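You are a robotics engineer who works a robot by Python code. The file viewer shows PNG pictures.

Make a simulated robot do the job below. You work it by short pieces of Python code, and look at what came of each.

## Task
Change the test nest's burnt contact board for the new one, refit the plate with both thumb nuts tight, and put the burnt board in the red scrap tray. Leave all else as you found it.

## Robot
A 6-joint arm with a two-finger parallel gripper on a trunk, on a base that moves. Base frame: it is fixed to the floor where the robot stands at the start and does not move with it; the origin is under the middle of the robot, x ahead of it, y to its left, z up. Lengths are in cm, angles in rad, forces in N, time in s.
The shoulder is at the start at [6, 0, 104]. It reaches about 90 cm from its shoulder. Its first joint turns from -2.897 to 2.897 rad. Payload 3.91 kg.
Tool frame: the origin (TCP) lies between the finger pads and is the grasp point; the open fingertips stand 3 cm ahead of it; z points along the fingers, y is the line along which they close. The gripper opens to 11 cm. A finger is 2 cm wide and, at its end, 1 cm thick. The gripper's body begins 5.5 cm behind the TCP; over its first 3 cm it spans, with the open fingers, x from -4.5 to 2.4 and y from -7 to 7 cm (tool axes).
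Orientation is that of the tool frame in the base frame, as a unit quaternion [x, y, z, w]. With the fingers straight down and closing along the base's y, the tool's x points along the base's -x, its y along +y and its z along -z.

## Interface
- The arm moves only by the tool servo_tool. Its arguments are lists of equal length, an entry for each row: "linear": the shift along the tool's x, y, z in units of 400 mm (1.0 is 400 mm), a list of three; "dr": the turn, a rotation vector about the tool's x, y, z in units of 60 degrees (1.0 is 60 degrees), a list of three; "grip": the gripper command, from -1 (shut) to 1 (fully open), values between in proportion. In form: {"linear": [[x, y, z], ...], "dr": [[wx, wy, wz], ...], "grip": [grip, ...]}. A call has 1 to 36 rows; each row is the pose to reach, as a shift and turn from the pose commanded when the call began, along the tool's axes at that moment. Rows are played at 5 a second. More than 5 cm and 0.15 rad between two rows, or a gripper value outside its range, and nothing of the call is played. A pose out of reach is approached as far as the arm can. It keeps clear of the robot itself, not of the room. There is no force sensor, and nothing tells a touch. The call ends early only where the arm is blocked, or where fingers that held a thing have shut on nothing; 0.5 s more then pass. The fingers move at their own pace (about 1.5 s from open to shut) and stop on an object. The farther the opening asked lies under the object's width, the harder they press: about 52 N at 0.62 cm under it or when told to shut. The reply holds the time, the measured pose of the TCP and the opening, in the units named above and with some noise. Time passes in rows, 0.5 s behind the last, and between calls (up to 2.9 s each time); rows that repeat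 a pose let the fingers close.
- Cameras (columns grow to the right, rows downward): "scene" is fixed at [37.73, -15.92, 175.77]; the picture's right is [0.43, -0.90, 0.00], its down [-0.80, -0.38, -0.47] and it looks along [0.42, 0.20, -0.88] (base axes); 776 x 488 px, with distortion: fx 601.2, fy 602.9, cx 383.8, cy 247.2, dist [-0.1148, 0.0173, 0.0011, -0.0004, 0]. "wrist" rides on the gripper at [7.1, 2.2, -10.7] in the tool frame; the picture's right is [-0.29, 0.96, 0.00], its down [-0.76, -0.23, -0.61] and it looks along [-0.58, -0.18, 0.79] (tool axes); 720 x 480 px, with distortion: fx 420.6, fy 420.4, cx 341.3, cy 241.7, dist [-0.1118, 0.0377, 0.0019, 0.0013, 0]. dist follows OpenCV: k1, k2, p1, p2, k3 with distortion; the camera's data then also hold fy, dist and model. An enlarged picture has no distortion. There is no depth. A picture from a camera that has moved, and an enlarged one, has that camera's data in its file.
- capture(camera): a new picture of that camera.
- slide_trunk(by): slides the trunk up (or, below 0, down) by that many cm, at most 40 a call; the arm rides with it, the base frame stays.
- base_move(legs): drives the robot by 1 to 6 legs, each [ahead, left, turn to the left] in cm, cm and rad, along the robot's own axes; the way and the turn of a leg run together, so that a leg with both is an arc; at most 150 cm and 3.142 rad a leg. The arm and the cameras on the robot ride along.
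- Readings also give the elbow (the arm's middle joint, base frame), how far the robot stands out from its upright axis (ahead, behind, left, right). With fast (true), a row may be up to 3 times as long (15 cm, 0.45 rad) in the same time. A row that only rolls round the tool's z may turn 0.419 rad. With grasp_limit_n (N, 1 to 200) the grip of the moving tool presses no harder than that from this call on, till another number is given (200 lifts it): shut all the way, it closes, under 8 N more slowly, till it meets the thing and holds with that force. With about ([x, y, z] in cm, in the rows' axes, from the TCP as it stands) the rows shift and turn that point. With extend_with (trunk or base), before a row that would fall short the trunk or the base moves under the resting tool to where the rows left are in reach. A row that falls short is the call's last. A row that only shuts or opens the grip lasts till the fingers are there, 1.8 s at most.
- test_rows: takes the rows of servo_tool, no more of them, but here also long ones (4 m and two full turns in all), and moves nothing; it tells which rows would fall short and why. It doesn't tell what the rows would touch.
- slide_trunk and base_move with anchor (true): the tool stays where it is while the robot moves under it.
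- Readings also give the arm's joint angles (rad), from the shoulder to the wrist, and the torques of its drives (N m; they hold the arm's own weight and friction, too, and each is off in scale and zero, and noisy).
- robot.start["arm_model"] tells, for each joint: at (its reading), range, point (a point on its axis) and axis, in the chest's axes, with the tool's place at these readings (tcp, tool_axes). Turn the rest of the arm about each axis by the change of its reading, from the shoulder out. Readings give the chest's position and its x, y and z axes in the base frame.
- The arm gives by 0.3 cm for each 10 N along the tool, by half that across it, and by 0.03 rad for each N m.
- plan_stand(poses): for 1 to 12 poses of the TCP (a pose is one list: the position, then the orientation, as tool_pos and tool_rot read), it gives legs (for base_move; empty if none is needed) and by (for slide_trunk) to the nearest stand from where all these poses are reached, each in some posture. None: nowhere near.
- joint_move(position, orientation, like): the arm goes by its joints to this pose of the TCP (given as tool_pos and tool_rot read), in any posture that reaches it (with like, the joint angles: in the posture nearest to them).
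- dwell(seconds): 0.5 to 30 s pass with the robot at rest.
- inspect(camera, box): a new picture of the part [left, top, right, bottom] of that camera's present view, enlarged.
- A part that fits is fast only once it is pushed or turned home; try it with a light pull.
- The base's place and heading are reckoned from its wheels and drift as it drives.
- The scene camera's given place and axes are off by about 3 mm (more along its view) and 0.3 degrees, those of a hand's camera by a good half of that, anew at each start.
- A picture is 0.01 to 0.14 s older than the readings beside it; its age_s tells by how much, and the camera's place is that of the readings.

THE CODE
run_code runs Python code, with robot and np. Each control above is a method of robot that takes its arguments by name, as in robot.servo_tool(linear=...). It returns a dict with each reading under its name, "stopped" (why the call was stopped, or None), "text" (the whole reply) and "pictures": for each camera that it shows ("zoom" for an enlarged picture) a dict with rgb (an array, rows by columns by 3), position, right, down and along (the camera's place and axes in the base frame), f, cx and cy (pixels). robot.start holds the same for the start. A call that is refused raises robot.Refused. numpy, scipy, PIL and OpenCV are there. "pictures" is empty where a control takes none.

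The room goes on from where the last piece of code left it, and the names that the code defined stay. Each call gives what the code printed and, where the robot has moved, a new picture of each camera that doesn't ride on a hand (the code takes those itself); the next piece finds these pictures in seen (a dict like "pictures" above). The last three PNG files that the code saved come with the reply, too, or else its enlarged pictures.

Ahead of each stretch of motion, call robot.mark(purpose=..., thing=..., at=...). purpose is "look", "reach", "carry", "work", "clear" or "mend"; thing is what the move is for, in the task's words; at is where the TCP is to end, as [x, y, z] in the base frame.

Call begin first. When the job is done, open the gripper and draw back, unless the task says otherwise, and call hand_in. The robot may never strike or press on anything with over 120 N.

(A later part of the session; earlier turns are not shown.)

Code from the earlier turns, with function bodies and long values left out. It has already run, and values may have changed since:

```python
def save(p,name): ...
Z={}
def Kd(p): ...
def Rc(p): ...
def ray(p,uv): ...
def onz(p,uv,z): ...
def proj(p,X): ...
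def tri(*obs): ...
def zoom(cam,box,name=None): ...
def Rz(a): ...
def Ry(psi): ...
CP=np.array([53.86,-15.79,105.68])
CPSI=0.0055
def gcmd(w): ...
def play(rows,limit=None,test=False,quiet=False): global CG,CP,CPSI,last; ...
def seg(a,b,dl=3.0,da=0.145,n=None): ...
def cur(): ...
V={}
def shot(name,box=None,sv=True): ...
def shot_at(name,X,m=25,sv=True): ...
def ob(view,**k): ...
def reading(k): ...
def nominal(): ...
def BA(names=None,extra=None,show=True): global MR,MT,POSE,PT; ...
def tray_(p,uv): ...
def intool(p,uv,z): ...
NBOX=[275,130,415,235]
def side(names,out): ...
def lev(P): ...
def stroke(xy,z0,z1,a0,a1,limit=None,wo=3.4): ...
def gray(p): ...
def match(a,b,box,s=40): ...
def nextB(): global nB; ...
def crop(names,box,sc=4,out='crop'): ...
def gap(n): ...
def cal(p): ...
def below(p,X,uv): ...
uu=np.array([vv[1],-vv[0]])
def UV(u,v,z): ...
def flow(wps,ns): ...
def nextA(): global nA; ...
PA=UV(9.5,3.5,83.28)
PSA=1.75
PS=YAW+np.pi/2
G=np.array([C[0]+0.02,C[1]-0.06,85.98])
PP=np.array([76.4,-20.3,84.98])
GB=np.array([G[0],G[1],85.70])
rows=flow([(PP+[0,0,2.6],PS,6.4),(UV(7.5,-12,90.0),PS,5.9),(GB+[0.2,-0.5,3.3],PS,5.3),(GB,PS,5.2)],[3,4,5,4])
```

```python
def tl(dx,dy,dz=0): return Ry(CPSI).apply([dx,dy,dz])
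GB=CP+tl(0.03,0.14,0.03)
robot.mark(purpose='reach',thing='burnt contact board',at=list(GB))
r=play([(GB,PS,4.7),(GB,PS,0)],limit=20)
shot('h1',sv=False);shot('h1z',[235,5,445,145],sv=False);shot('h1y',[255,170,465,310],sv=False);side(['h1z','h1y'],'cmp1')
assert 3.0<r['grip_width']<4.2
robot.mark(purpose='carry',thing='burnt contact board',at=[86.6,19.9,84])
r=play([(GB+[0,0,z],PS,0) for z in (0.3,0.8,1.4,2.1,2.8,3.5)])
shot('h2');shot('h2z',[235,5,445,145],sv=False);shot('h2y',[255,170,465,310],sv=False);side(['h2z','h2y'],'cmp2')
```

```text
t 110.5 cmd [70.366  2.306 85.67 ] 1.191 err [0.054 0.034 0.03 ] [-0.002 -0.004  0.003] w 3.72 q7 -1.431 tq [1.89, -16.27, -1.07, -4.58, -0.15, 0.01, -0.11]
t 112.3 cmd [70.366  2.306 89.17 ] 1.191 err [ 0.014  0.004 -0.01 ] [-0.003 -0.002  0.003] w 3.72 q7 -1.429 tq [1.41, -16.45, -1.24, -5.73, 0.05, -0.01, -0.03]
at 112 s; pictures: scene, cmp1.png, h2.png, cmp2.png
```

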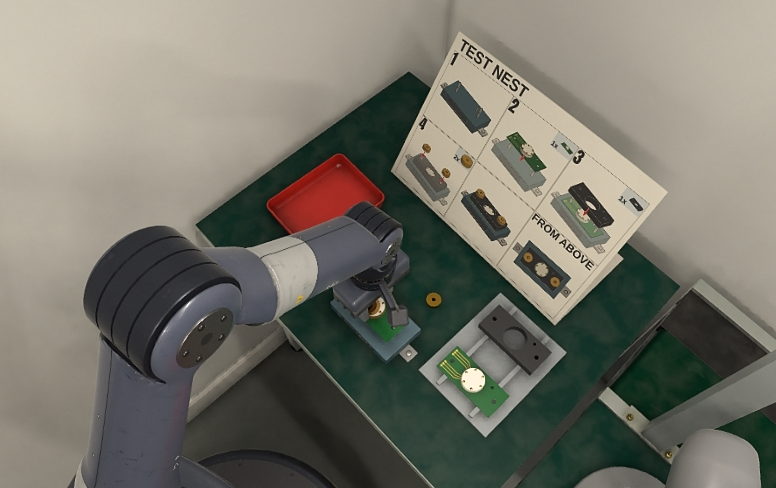

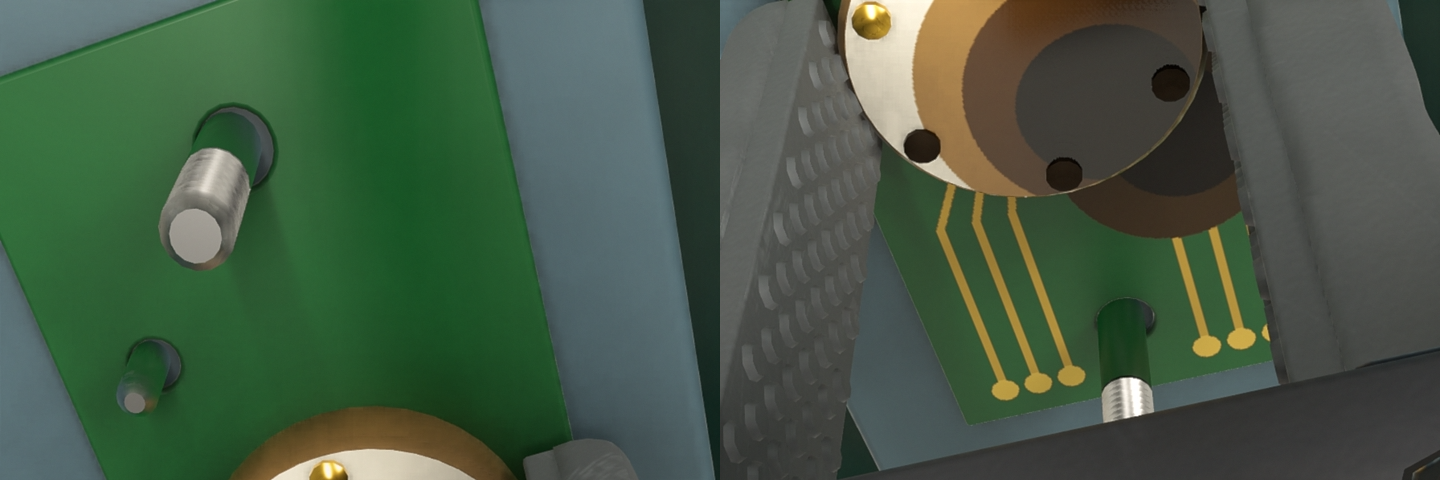

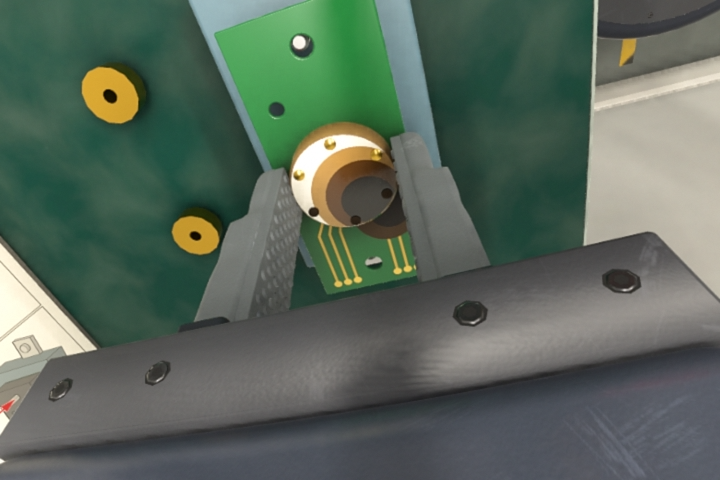

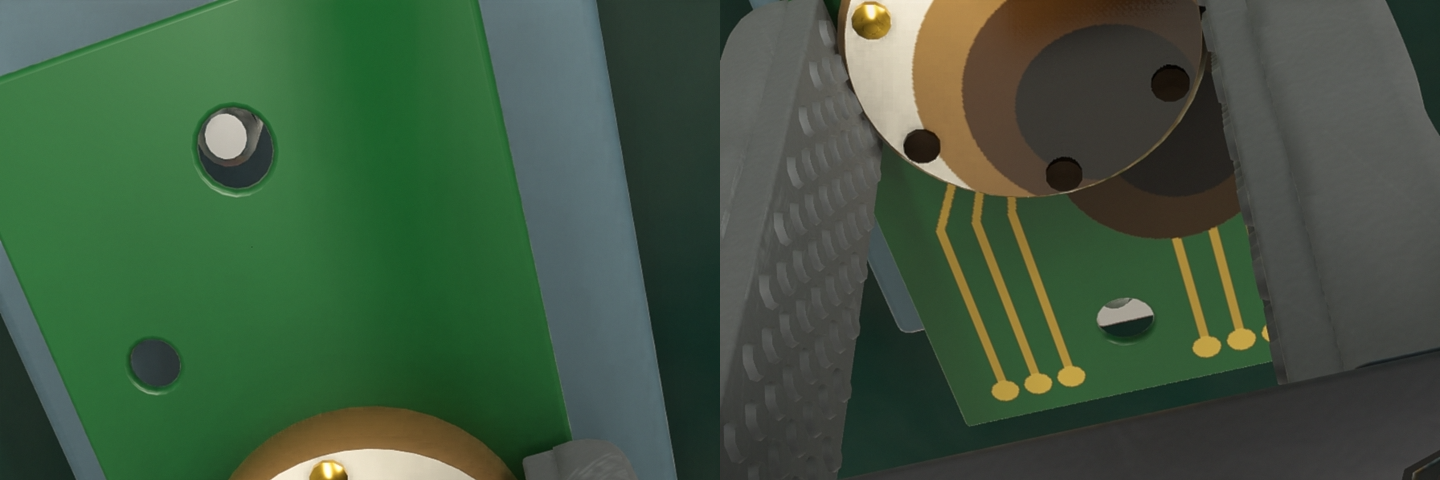

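```python
prs=[(Z['nest2'],(253,100),'sA'),(Z['nest2'],(520,367.5),'sB'),(Z['new2'],(500,372),'hB'),(Z['new2'],(247.5,124),'hA'),(Z['new2'],(490,287),'hP'),(Z['nest2'],(633,355),'plBf'),(Z['new'],(161,198),'rAn'),(Z['new'],(430,469),'rBn'),(Z['nest'],(571,393),'tBf')]
A=np.array([onz(p,uv,PT[n][2])[:2] for p,uv,n in prs]);B=np.array([PT[n][:2] for p,uv,n in prs])
a=(A-A.mean(0))@[1,1j];b=(B-B.mean(0))@[1,1j];s=(a.conj()@b)/(a.conj()@a);print(abs(s),np.angle(s),abs(a*s-b))
def sc2(p,uv,z):
    q=((onz(p,uv,z)[:2]-A.mean(0))@[1,1j])*s;return np.array([q.real,q.imag])+B.mean(0)
X=onz(Z['tray'],(616,257),80.3);print('rim',below(Z['tray'],X,(626,226)))
T=np.array([sc2(Z['tray'],u,83) for u in [(145,240),(448,30),(638,213),(335,443)]]);print(T,T.mean(0),np.linalg.norm(T[1]-T[0]),np.linalg.norm(T[2]-T[1]),np.arctan2(*(T[1]-T[0])[::-1]))
TC=T.mean(0);TY=np.arctan2(*(T[1]-T[0])[::-1])
TP=np.array([*(TC-0.7*uu),84.3])
rows=flow([(CP+[1.5,2,1.2],PS-0.2,0),([TP[0]-1.0,TP[1]-1.0,89.3],TY+0.1,0),([TP[0],TP[1],86.8],TY,0),(TP,TY,0)],[2,9,2,3])
print(play(rows,test=True))
```

```text
1.010741800646628 -0.004789252464467472 [0.026 0.058 0.025 0.013 0.048 0.015 0.067 0.062 0.053]
rim [90.961  9.208 82.958]
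[[81.47  29.992]
 [97.792 22.845]
 [92.227 10.287]
 [75.944 17.259]] [86.858 20.096] 17.817937266838193 13.736233671110075 -0.4127325094942556
every row is in reach
at 112 s; pictures: scene
```

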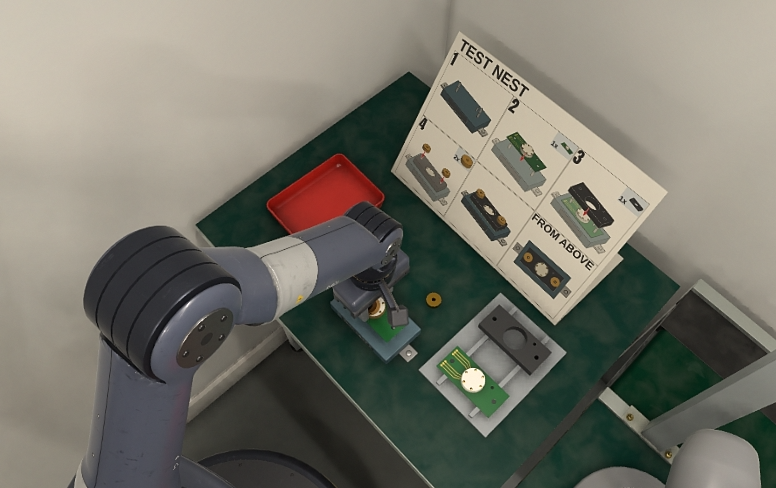

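```python
TP[2]=84.0
robot.mark(purpose='carry',thing='burnt contact board',at=list(TP))
rows=flow([(CP+[1.0,1.4,1.2],PS-0.15,0),([TP[0]-1.0,TP[1]-1.0,89.3],TY+0.1,0),([TP[0],TP[1],86.8],TY,0),(TP,TY,0)],[2,9,2,4])
r=play(rows);shot('i1z',[235,5,445,145],sv=False);shot('i1')
print(match('h2z','i1z',(110,320,200,410)))
robot.mark(purpose='clear',thing='burnt contact board',at=list(TP))
r=play([(TP,TY,5.2)]);shot('i2z',[235,5,445,145],sv=False);shot('i2')
print(match('i1z','i2z',(110,320,200,410)))
```

```text
t 116.4 cmd [86.208 20.355 84.   ] -0.413 err [ 0.122  0.055 -0.01 ] [-0.002 -0.002  0.004] w 3.72 q7 0.527 tq [1.01, -23.97, -1.12, -5.95, 0.05, -0.1, -0.06]
[-2.053  1.785  0.711]
t 116.9 cmd [86.208 20.355 84.   ] -0.413 err [0.112 0.065 0.   ] [-0.002  0.     0.004] w 5.18 q7 0.529 tq [0.93, -23.09, -1.38, -6.2, 0.07, -0.05, -0.02]
[-1.08  -1.742  0.983]
at 117 s; pictures: scene, i1.png, i2.png
```

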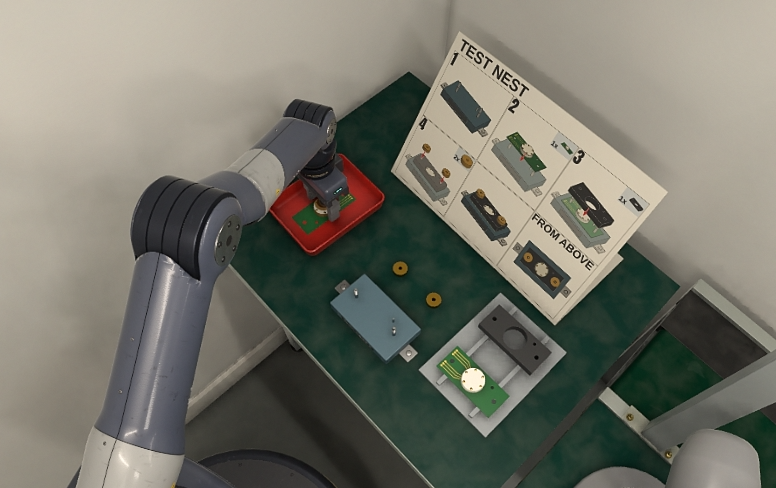

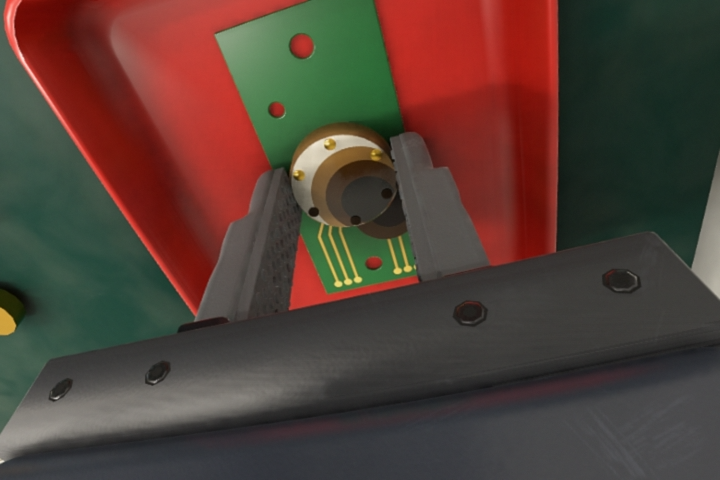

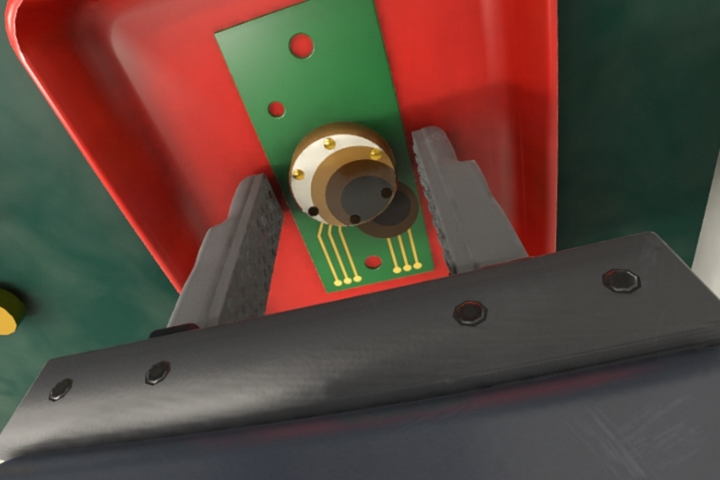

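```python
zoom('scene',[325,255,450,368],'sc')
GN=np.array([*((PT['hA']+PT['hB'])[:2]/2-[0.02,0.04]),84.85])
robot.mark(purpose='reach',thing='new contact board',at=list(GN))
rows=flow([(CP+[0,0,3.2],TY+0.1,5.2),([79,7,91.0],0.3,5.2),(GN+[0.6,1.6,3.8],PS-0.06,5.2),(GN+[0,0,1.3],PS,5.2),(GN,PS,5.2)],[3,5,8,2,2])
r=play(rows)
shot('j0');shot('j0z',[235,5,445,145],sv=False);shot('j0y',[255,170,465,310],sv=False);side(['j0z','j0y'],'cmp')
```

```text
t 121.5 cmd [ 67.187 -16.686  84.85 ] 1.191 err [-0.147  0.106 -0.13 ] [0.002 0.001 0.003] w 5.18 q7 -1.817 tq [1.29, -19.6, -0.55, -5.55, 0.05, 0.05, -0.02]
at 122 s; pictures: scene, sc.png, j0.png, cmp.png
```

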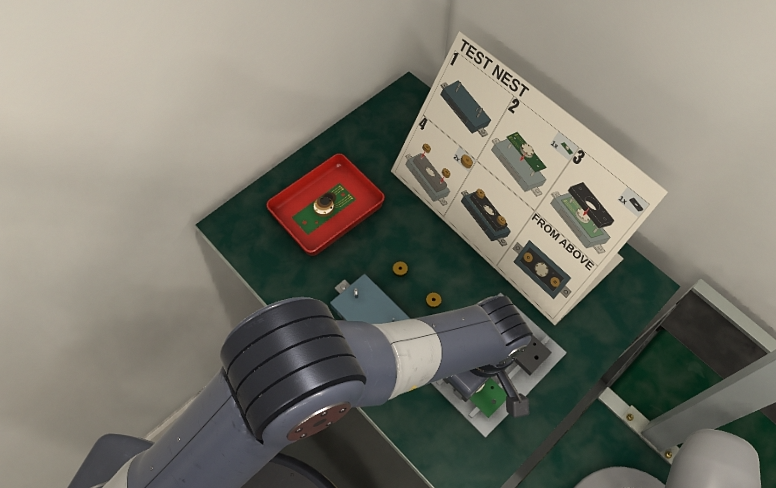

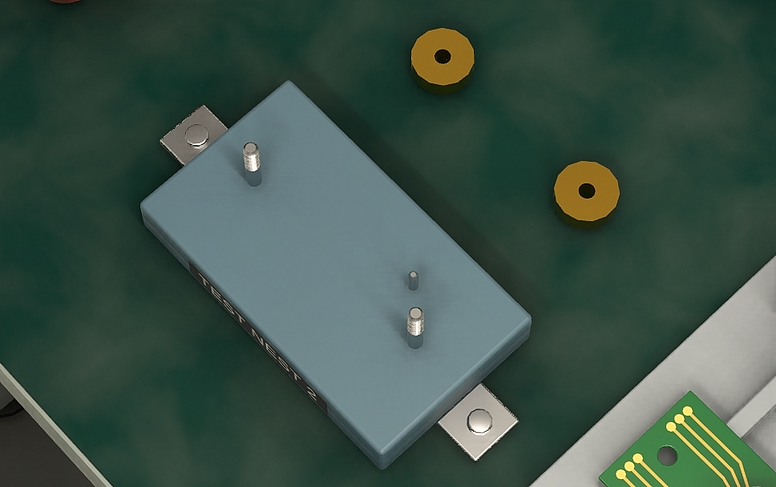

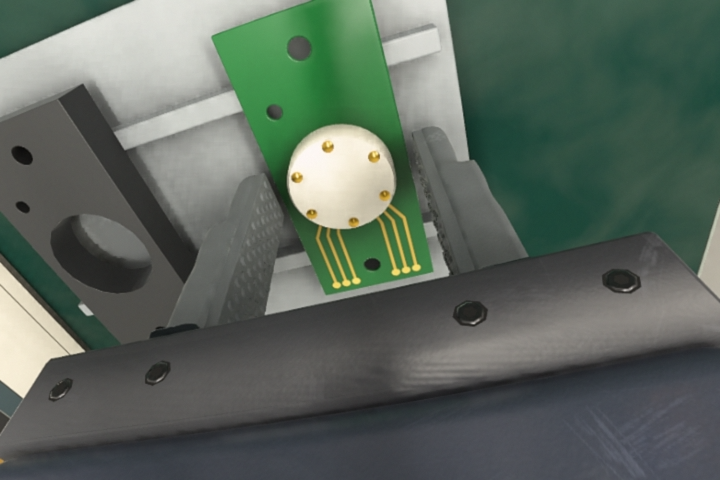

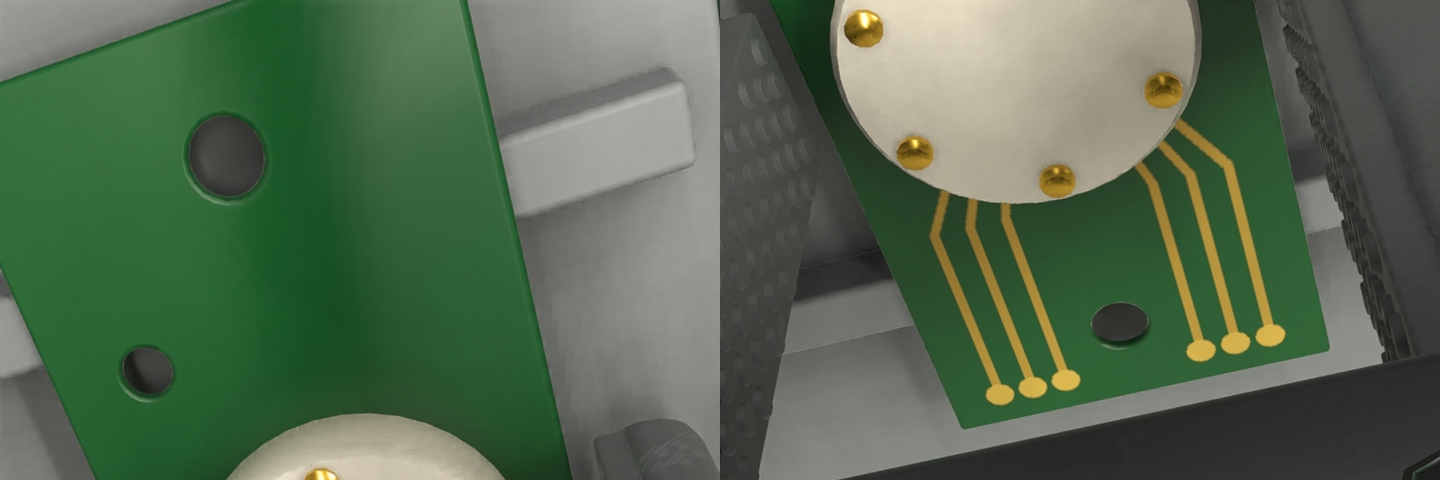

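```python
r=play([(CP.copy(),PS,0)],limit=20)
assert 3.0<r['grip_width']<4.2
shot('j1z',[235,5,445,145],sv=False);shot('j1y',[255,170,465,310],sv=False)
H=np.array([70.42,2.25,89.15])
robot.mark(purpose='carry',thing='new contact board',at=[H[0],H[1],85.6])
rows=flow([(CP+[0,0.1,2.6],PS,0),(GN+[0.9,5,5.3],PS,0),(H+[-0.1,-0.7,0.9],PS,0),(H,PS,0)],[3,3,5,3])
r=play(rows)
shot('k0');shot('k0z',[235,5,445,145],sv=False);shot('k0y',[255,170,465,310],sv=False);side(['k0z','k0y'],'cmp')
zoom('scene',[335,275,425,360],'sc');
```

```text
t 123.0 cmd [ 67.187 -16.686  84.85 ] 1.191 err [-0.107  0.106 -0.11 ] [0.002 0.001 0.003] w 3.72 q7 -1.817 tq [1.45, -18.91, -1.06, -4.72, -0.04, 0.18, -0.04]
t 126.2 cmd [70.42  2.25 89.15] 1.191 err [ 0.1   0.02 -0.1 ] [0.003 0.002 0.003] w 3.71 q7 -1.435 tq [1.35, -16.89, -1.19, -5.52, -0.03, -0.05, 0.05]
at 126 s; pictures: scene, k0.png, cmp.png, sc.png
```

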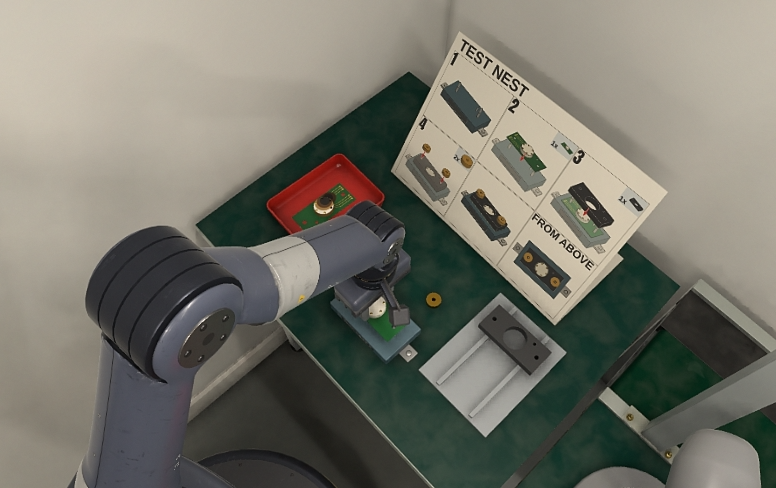

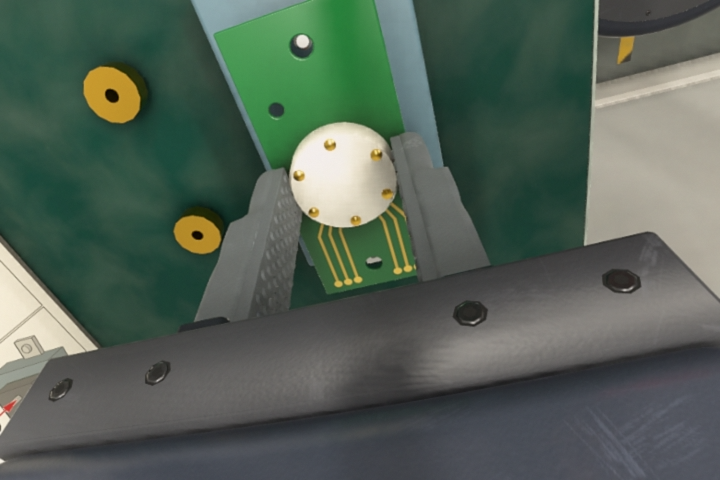

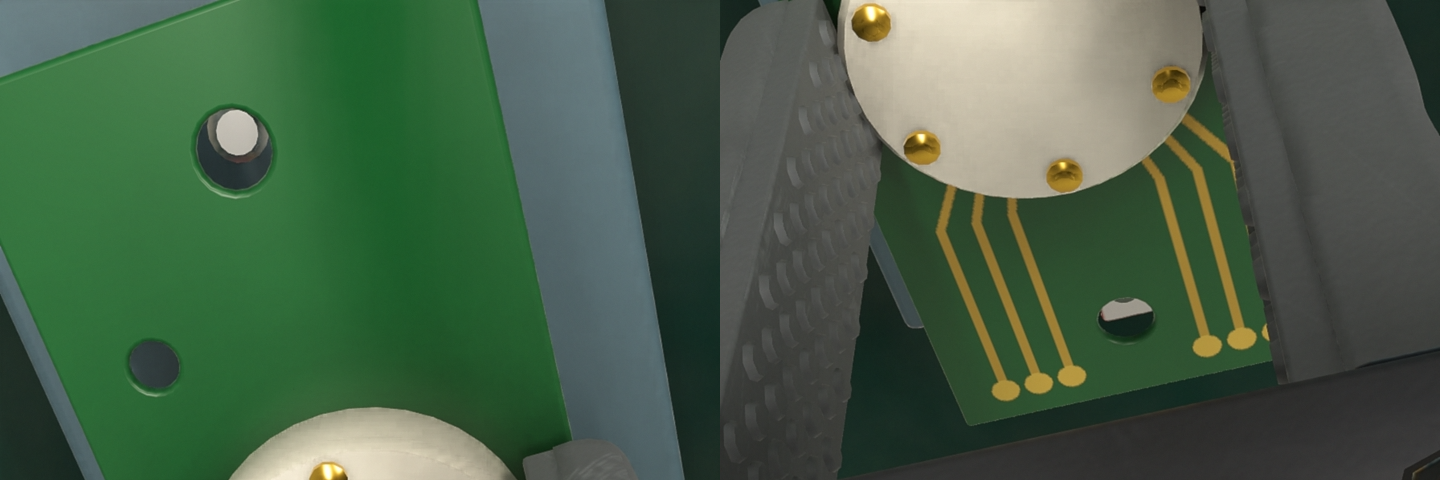

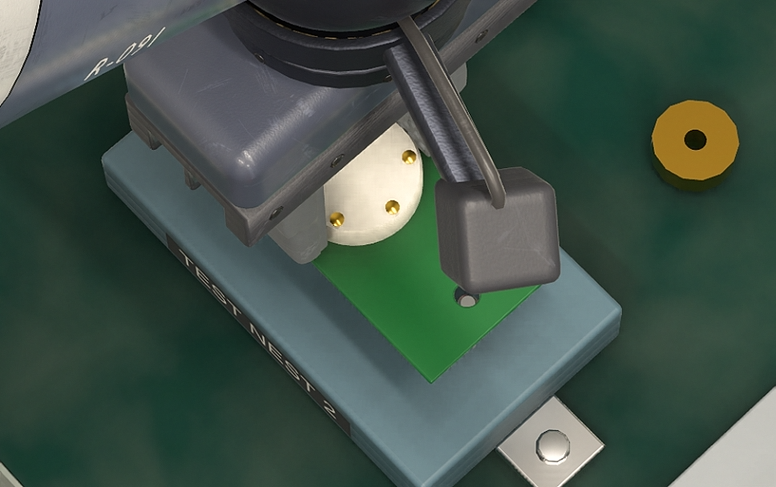

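```python
d=intool(V['k0z'],(237,132),3.65)-intool(V['k0z'],(234,151),3.22);print(d)
H2=CP+tl(d[0],d[1])
r=play([(H2+[0,0,-z],PS,0) for z in (0.15,0.4,0.75,1.15,1.5)])
shot('k1',sv=False);shot('k1z',[235,5,445,145],sv=False);shot('k1y',[255,170,465,310],sv=False);side(['k1z','k1y'],'cmp')
print(match('k0y','k1y',(265,355,370,405)))
```

```text
[0.078 0.023 0.43 ]
t 127.5 cmd [70.37   2.186 87.65 ] 1.191 err [ 0.04   0.104 -0.01 ] [0.003 0.002 0.003] w 3.71 q7 -1.436 tq [1.33, -16.13, -1.14, -5.57, 0.15, 0.21, -0.03]
[-0.026 -0.157  0.988]
at 128 s; pictures: scene, cmp.png
```

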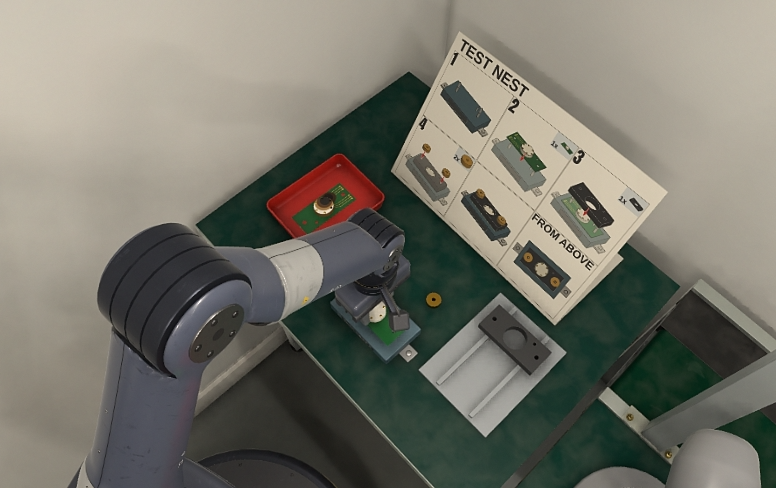

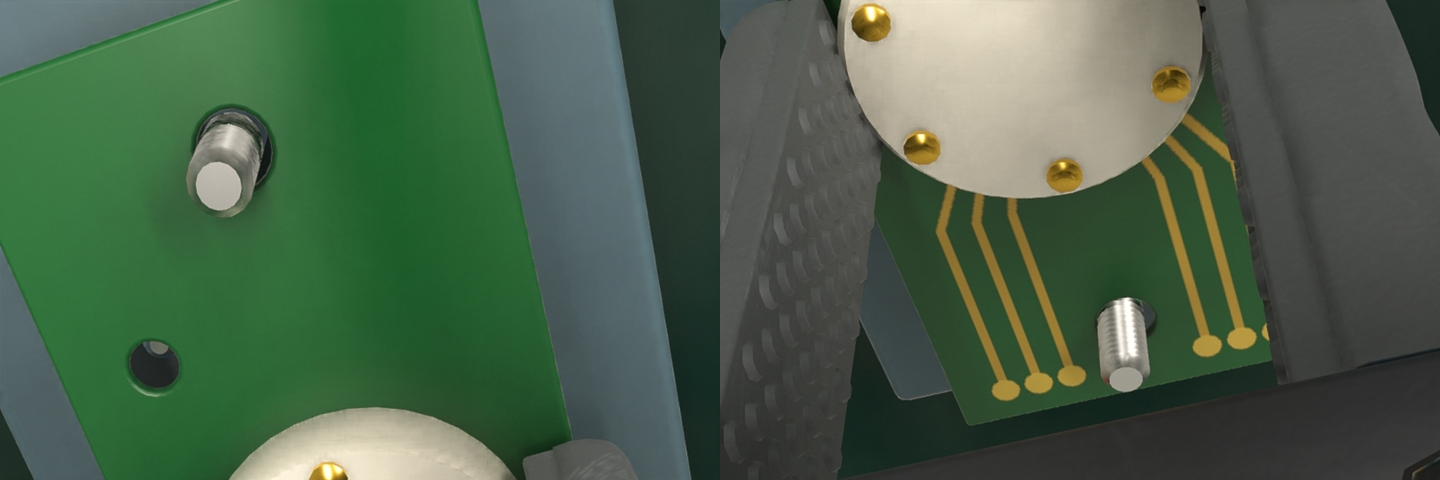

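```python
H3=CP+tl(-0.03,-0.04)
r=play([(np.array([H3[0],H3[1],z]),PS,0) for z in (87.2,86.8,86.4,86.0,85.75,85.6)])
shot('k2',sv=False);shot('k2z',[235,5,445,145],sv=False);shot('k2y',[255,170,465,310],sv=False);side(['k2z','k2y'],'cmp')
print(match('k0y','k2y',(265,355,370,405)))
```

```text
t 129.1 cmd [70.418  2.199 85.6  ] 1.191 err [-0.038 -0.019  0.06 ] [0.003 0.002 0.003] w 3.71 q7 -1.436 tq [1.33, -16.36, -1.32, -4.84, -0.09, 0.0, -0.07]
[-0.198  0.184  0.969]
at 129 s; pictures: scene, cmp.png
```

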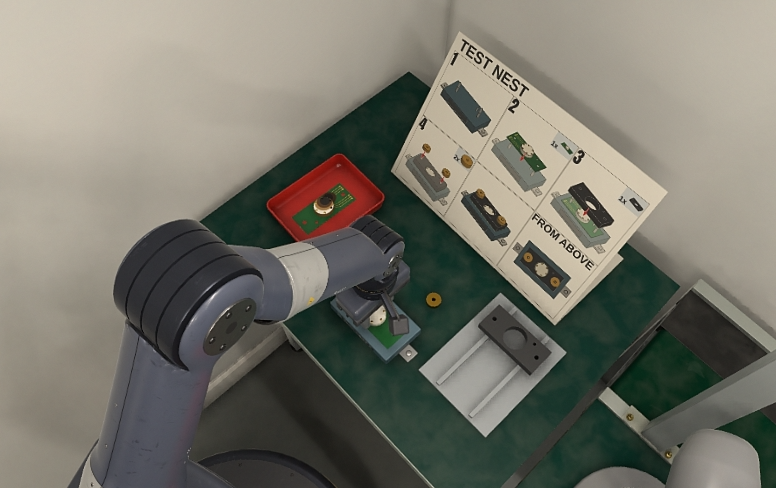

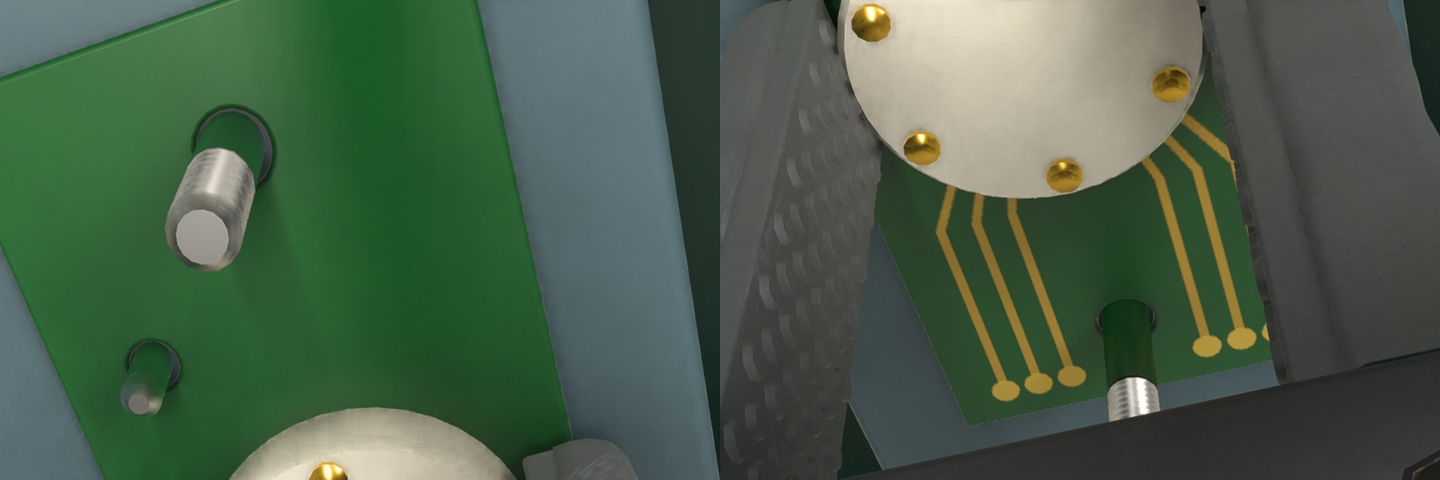

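```python
robot.mark(purpose='clear',thing='new contact board',at=list(CP))
r=play([(CP.copy(),PS,5.2)])
shot('k3',sv=False);shot('k3z',[235,5,445,145],sv=False);shot('k3y',[255,170,465,310],sv=False);print(match('k2y','k3y',(265,355,370,405)))
robot.mark(purpose='reach',thing='plate',at=list(PP))
rows=flow([(CP+[0,0,3.2],PS,5.4),(UV(7.5,-11,90.2),PS,6.2),(PP+[0,0,2.6],PS,6.5),(PP,PS,6.5)],[3,5,4,3])
r=play(rows)
shot('l0');shot('l0z',[235,5,445,145],sv=False);shot('l0y',[255,170,465,310],sv=False);side(['l0z','l0y'],'cmp')
print(match('f2z','l0z',(95,370,175,450)))
```

```text
t 129.7 cmd [70.418  2.199 85.6  ] 1.191 err [-0.018 -0.009  0.07 ] [0.003 0.002 0.003] w 5.2 q7 -1.436 tq [1.21, -17.83, -1.16, -4.81, -0.01, -0.09, 0.0]
[0.224 6.391 0.988]
t 133.3 cmd [ 76.4  -20.3   84.98] 1.191 err [ 0.05  0.06 -0.05] [0.003 0.007 0.003] w 6.48 q7 -1.775 tq [1.69, -23.97, -0.92, -6.36, -0.01, -0.06, -0.05]
[13.06  -9.176  0.986]
at 133 s; pictures: scene, l0.png, cmp.png
```

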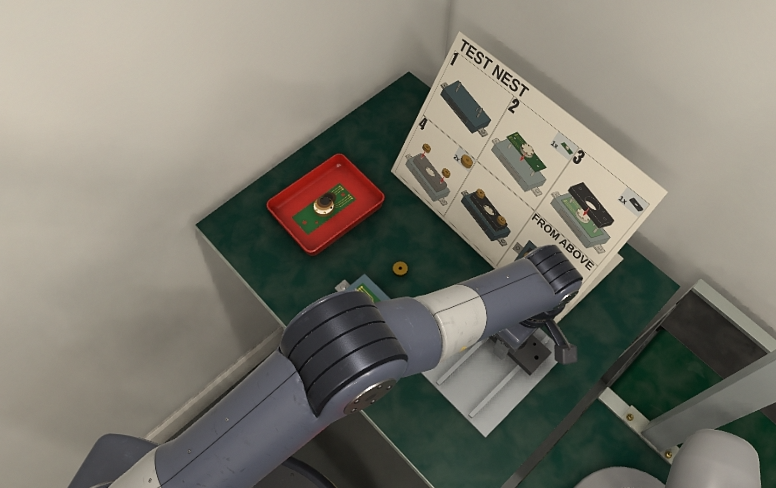

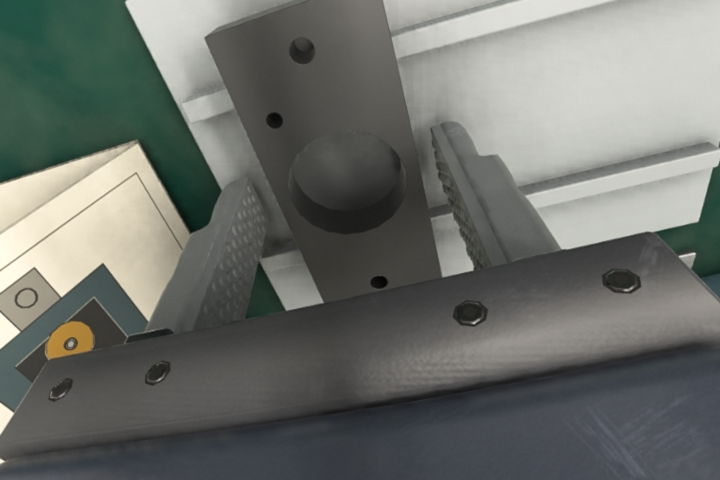

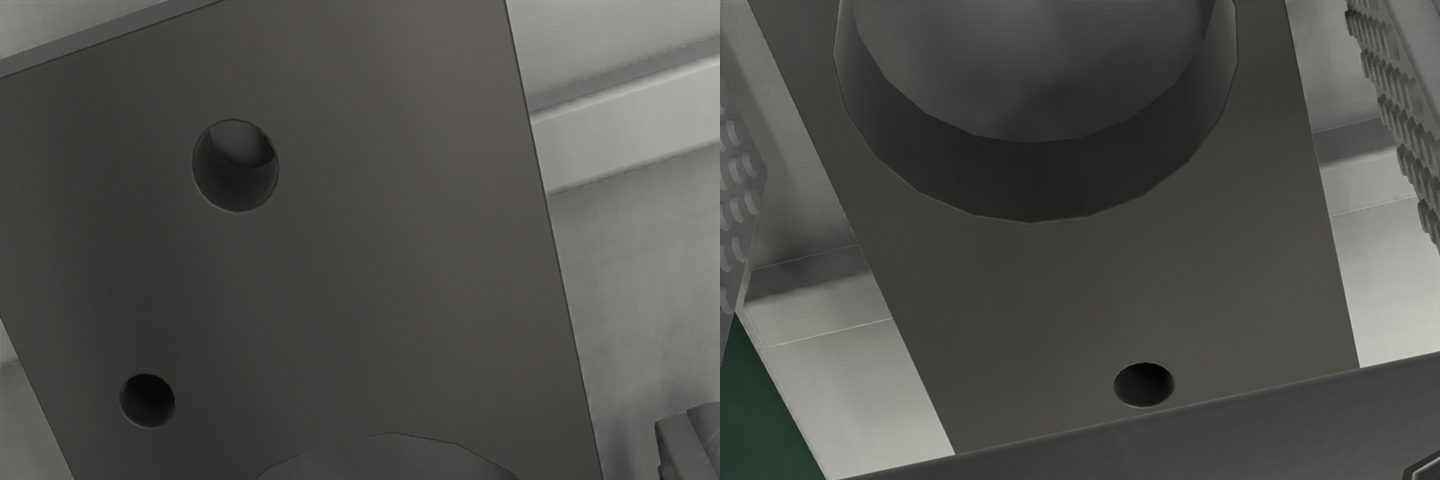

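```python
P2=CP+tl(0.06,0.11)
r=play([(P2,PS,5.9),(P2,PS,0)],limit=25)
assert 4.7<r['grip_width']<5.2
H=np.array([70.45,2.28,89.42])
robot.mark(purpose='carry',thing='plate',at=[H[0],H[1],85.9])
rows=flow([(CP+[0,0.1,2.6],PS,0),(UV(10.5,-15,90.3),PS,0),(H+[0.4,-0.6,0.9],PS,0),(H,PS,0)],[3,3,6,3])
r=play(rows)
shot('m0');shot('m0z',[235,5,445,145],sv=False);shot('m0y',[255,170,465,310],sv=False);side(['m0z','m0y'],'cmp')
shot('m0n',[150,0,330,120],sv=False);shot('m0t',[60,40,260,270],sv=False);shot('m0w',[260,115,430,245],sv=False)
side(['f2n','m0n'],'cmp2')
def blob(p,uv,r=11):
    """centre of a dark hole in a yellow nut"""
    im=np.asarray(p['rgb']).astype(float)[:,:,0]
    c=np.array(uv,float)
    for _ in range(4):
        y,x=np.mgrid[int(c[1])-r:int(c[1])+r+2,int(c[0])-r:int(c[0])+r+2];a=im[y,x];m=(x-c[0])**2+(y-c[1])**2<r*r
        hi=np.percentile(a[m],75);lo=a[m].min();w=np.clip((hi-a)/(hi-lo)*1.6-0.3,0,1)*m
        c=np.array([(w*x).sum(),(w*y).sum()])/w.sum()
    return c
for n,a,b in [('k0',(112,95),(198,235)),('h2',(110,96),(196,236)),('f2',(113,90),(198,230)),('m0',(113,92),(198,232))]:
    print(n,blob(V[n],a),blob(V[n],b,9),cal(V[n])['TP'])
print(match('f2z','m0z',(95,370,175,450)),match('f2y','m0y',(370,355,455,412)))
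```

```text
t 134.3 cmd [ 76.276 -20.315  84.98 ] 1.191 err [ 0.014 -0.005 -0.04 ] [0.001 0.003 0.003] w 4.95 q7 -1.778 tq [1.39, -23.37, -1.1, -6.51, -0.07, -0.07, 0.07]
t 137.9 cmd [70.45  2.28 89.42] 1.191 err [ 0.09  0.03 -0.12] [0.001 0.003 0.003] w 4.95 q7 -1.435 tq [1.52, -17.6, -1.06, -5.95, 0.0, 0.04, -0.02]
k0 [111.443  95.325] [196.966 234.842] [70.461  2.258 89.152]
h2 [109.692  95.731] [195.049 235.452] [70.383  2.349 89.197]
f2 [112.783  89.756] [197.246 230.288] [70.622  2.457 89.374]
m0 [113.272  94.772] [197.489 233.399] [70.496  2.324 89.325]
[2.19  1.806 0.996] [ 1.578 -2.472  0.986]
at 138 s; pictures: scene, m0.png, cmp.png, cmp2.png
```

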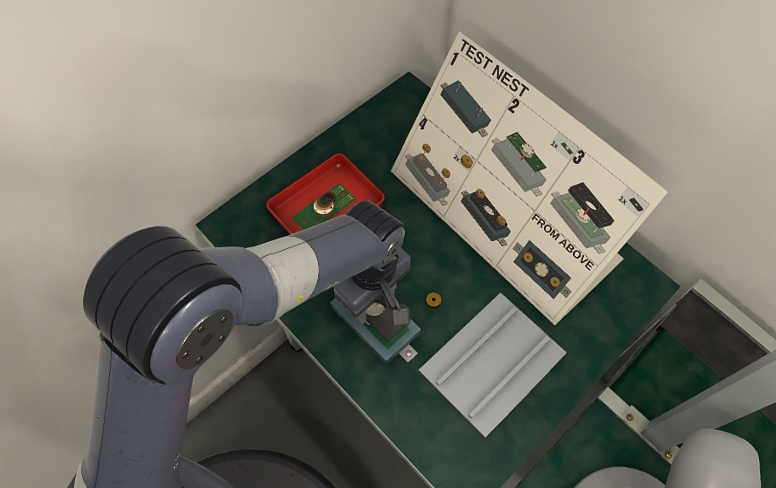

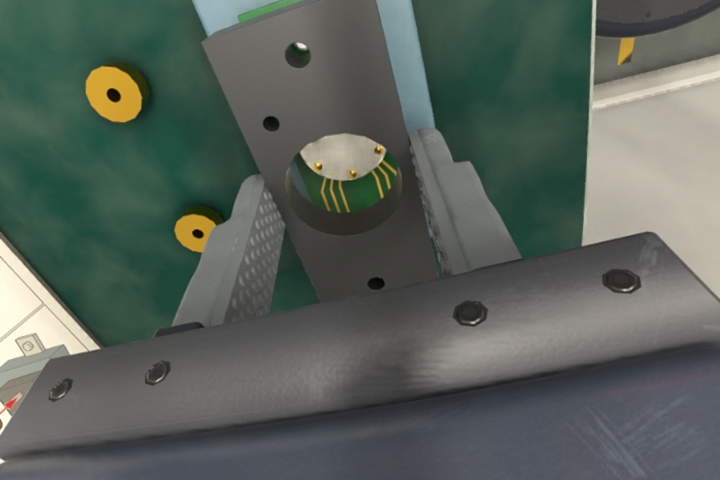

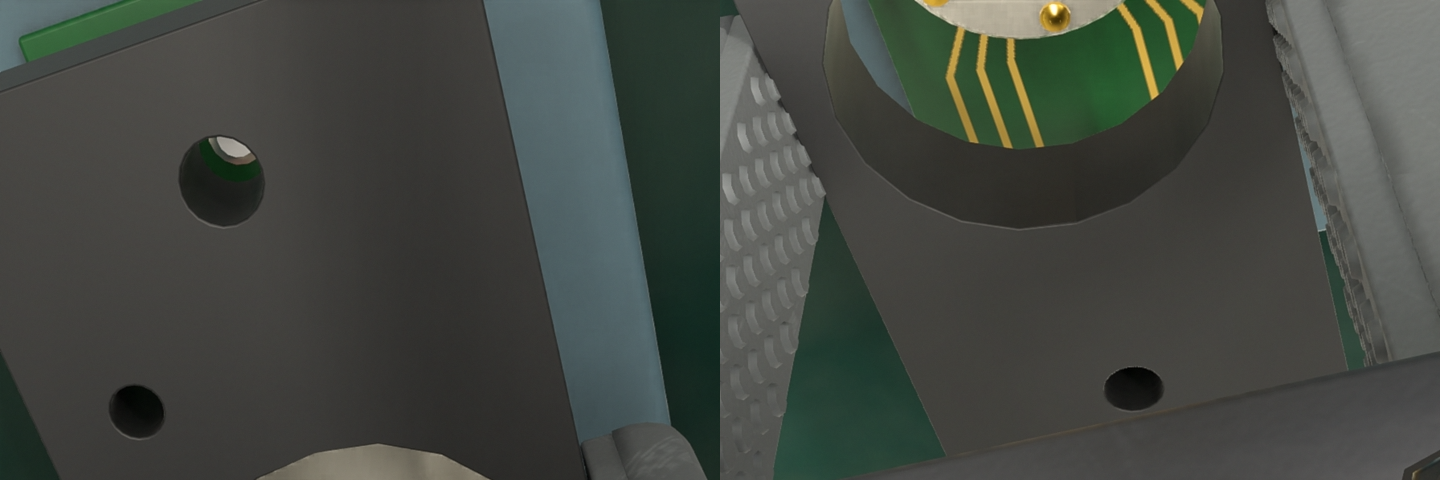

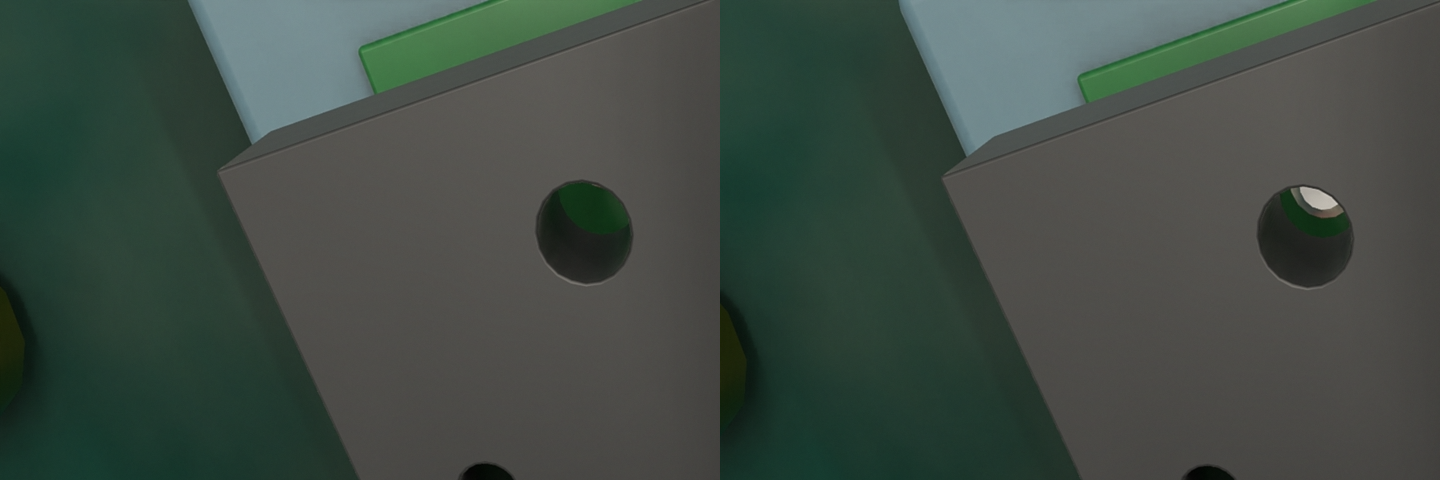

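```python
for zt in (1.8,1.9,2.0):
    a=intool(V['m0z'],(222,181),zt);b=intool(V['m0y'],(413.5,389),zt);print(zt,a,b,np.linalg.norm(a-b))
print('board holes',intool(V['k0z'],(234,151),3.22),intool(V['k0y'],(406,320),3.22),'studs k1',intool(V['k1z'],(218.5,186),2.17),intool(V['k1y'],(406,379),2.17))
d=intool(V['m0z'],(236.5,135),3.87)-intool(V['m0z'],(222,181),1.88);print(d)
assert np.hypot(d[0],d[1])<0.15
H2=CP+tl(d[0],d[1])
r=play([(H2+[0,0,-z],PS,0) for z in (0.15,0.4,0.75,1.1,1.45)])
shot('m1',sv=False);shot('m1z',[235,5,445,145],sv=False);shot('m1y',[255,170,465,310],sv=False);side(['m1z','m1y'],'cmp')
print(match('m0z','m1z',(95,370,175,450)),match('m0y','m1y',(370,355,455,412)))
```

```text
1.8 [4.645 0.054 1.8  ] [-4.55   0.041  1.8  ] 9.194650356160189
1.9 [4.626 0.038 1.9  ] [-4.642  0.025  1.9  ] 9.2680970672768
2.0 [4.607 0.021 2.   ] [-4.734  0.008  2.   ] 9.341543778393405
board holes [4.595 0.025 3.22 ] [-4.668  0.005  3.22 ] studs k1 [ 4.545 -0.051  2.17 ] [-4.703 -0.067  2.17 ]
[-0.017 -0.039  1.99 ]
t 139.2 cmd [70.493  2.281 87.97 ] 1.191 err [ 0.057 -0.091 -0.12 ] [0.001 0.003 0.003] w 4.95 q7 -1.436 tq [1.87, -17.46, -1.27, -5.29, 0.06, 0.02, 0.0]
[ 0.054 -0.027  0.999] [0.063 0.021 0.994]
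at 139 s; pictures: scene, cmp.png
```

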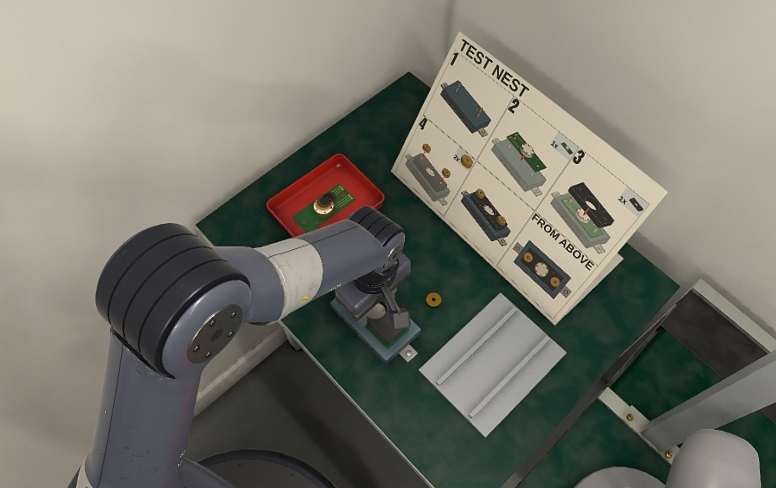

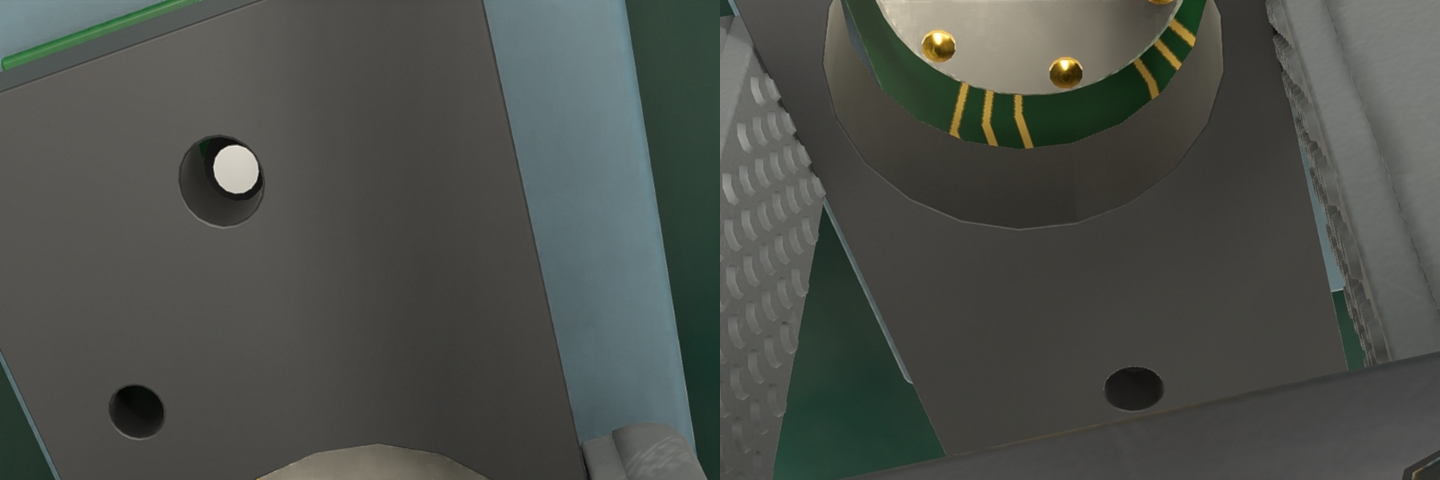

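```python
d=intool(V['m1z'],(235.5,169),2.42)-intool(V['m0z'],(222,181),1.88);print(d)
H3=CP+tl(d[0],d[1])
r=play([(np.array([H3[0],H3[1],z]),PS,0) for z in (87.6,87.2,86.8,86.45,86.15,85.93)])
shot('m2');shot('m2z',[235,5,445,145],sv=False);shot('m2y',[255,170,465,310],sv=False);side(['m2z','m2y'],'cmp')
print(match('m0z','m2z',(95,370,175,450)))
```

```text
[-0.042  0.064  0.54 ]
t 140.7 cmd [70.449  2.343 85.93 ] 1.191 err [ 0.111 -0.023  0.07 ] [0.001 0.003 0.003] w 4.95 q7 -1.429 tq [-0.96, -15.55, -0.89, -4.44, 0.6, -0.04, -0.01]
[-0.23   0.282  0.855]
at 141 s; pictures: scene, m2.png, cmp.png
```

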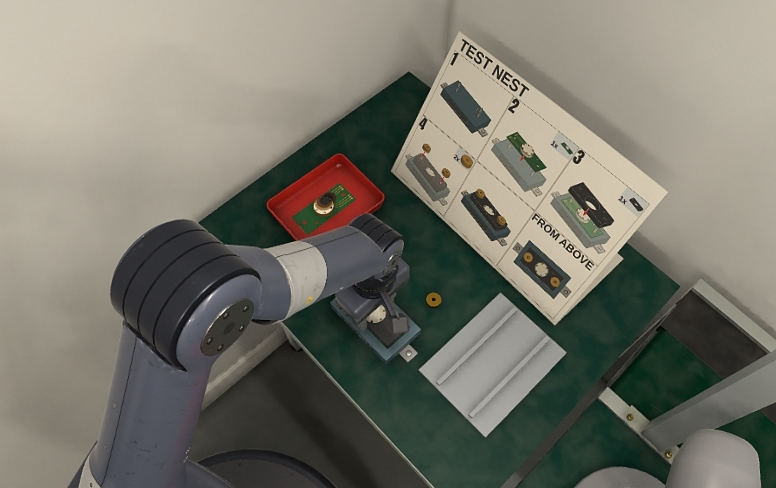

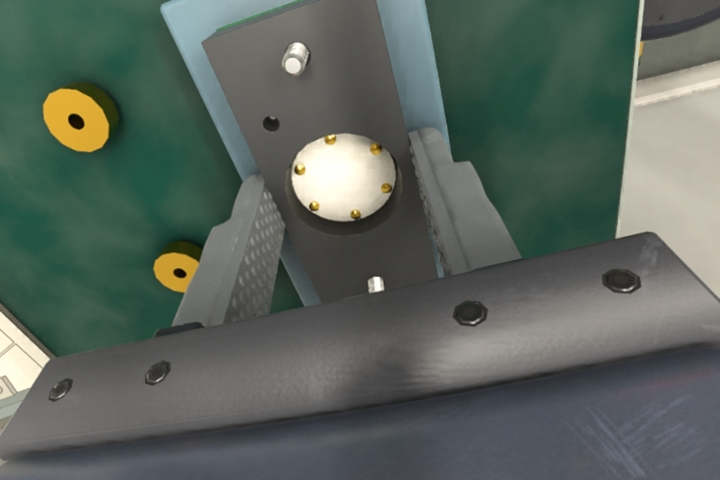

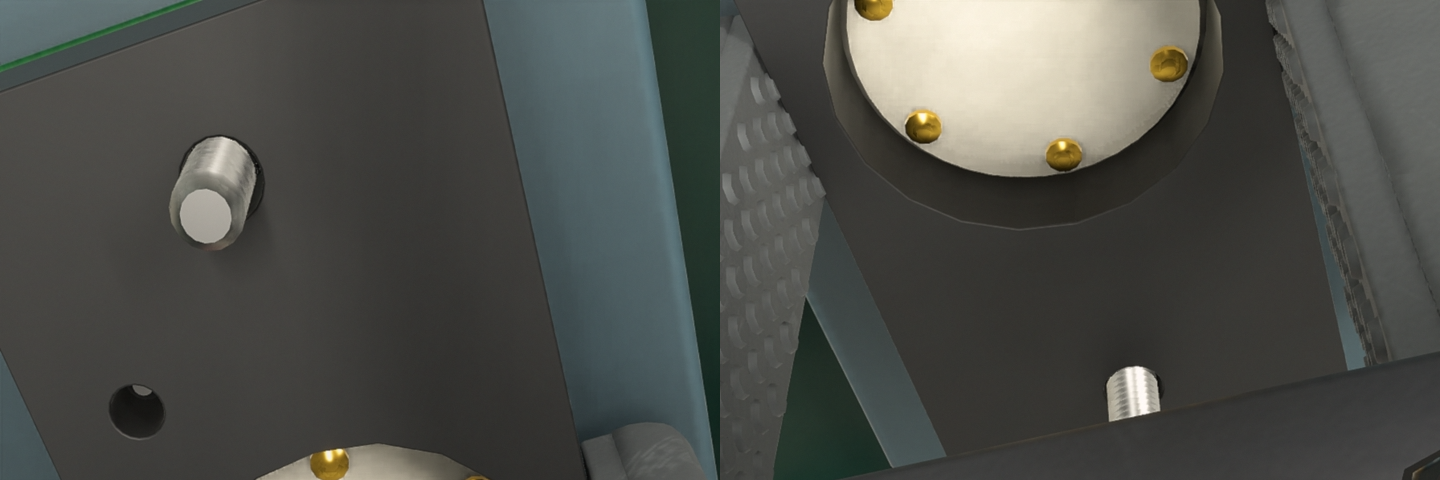

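```python
robot.mark(purpose='clear',thing='plate',at=list(CP))
r=play([(CP.copy(),PS,6.4)])
shot('m3z',[235,5,445,145],sv=False);shot('m3',sv=False)
o=intool(V['e2z'],(356.5,292),1.75);PA2=PA+Ry(PSA).apply([o[0],o[1],0])+[0,0,0.08];print(o)
robot.mark(purpose='reach',thing='thumb nut',at=list(PA2))
rows=flow([(CP+[0,0,2.8],PS+0.05,6.2),(UV(5.5,1.9,89.4),1.5,5.0),(PA2+[0,0,2.5],PSA-0.05,4.0),(PA2,PSA,3.9)],[3,3,4,3])
r=play(rows)
shot('n0z',NBOX,sv=False);side(['m3z','n0z'],'cmp')
```

```text
t 141.3 cmd [70.449  2.343 85.93 ] 1.191 err [0.011 0.097 0.09 ] [-0.002  0.003  0.003] w 6.45 q7 -1.429 tq [1.33, -17.38, -0.9, -5.03, 0.02, -0.07, 0.0]
[-0.097  0.021  1.75 ]
t 144.3 cmd [80.571  2.162 83.36 ] 1.75 err [ 0.029 -0.012 -0.05 ] [-0.001  0.006 -0.005] w 3.95 q7 -1.946 tq [1.56, -21.52, -1.23, -6.06, 0.04, -0.07, -0.01]
at 144 s; pictures: scene, cmp.png
```

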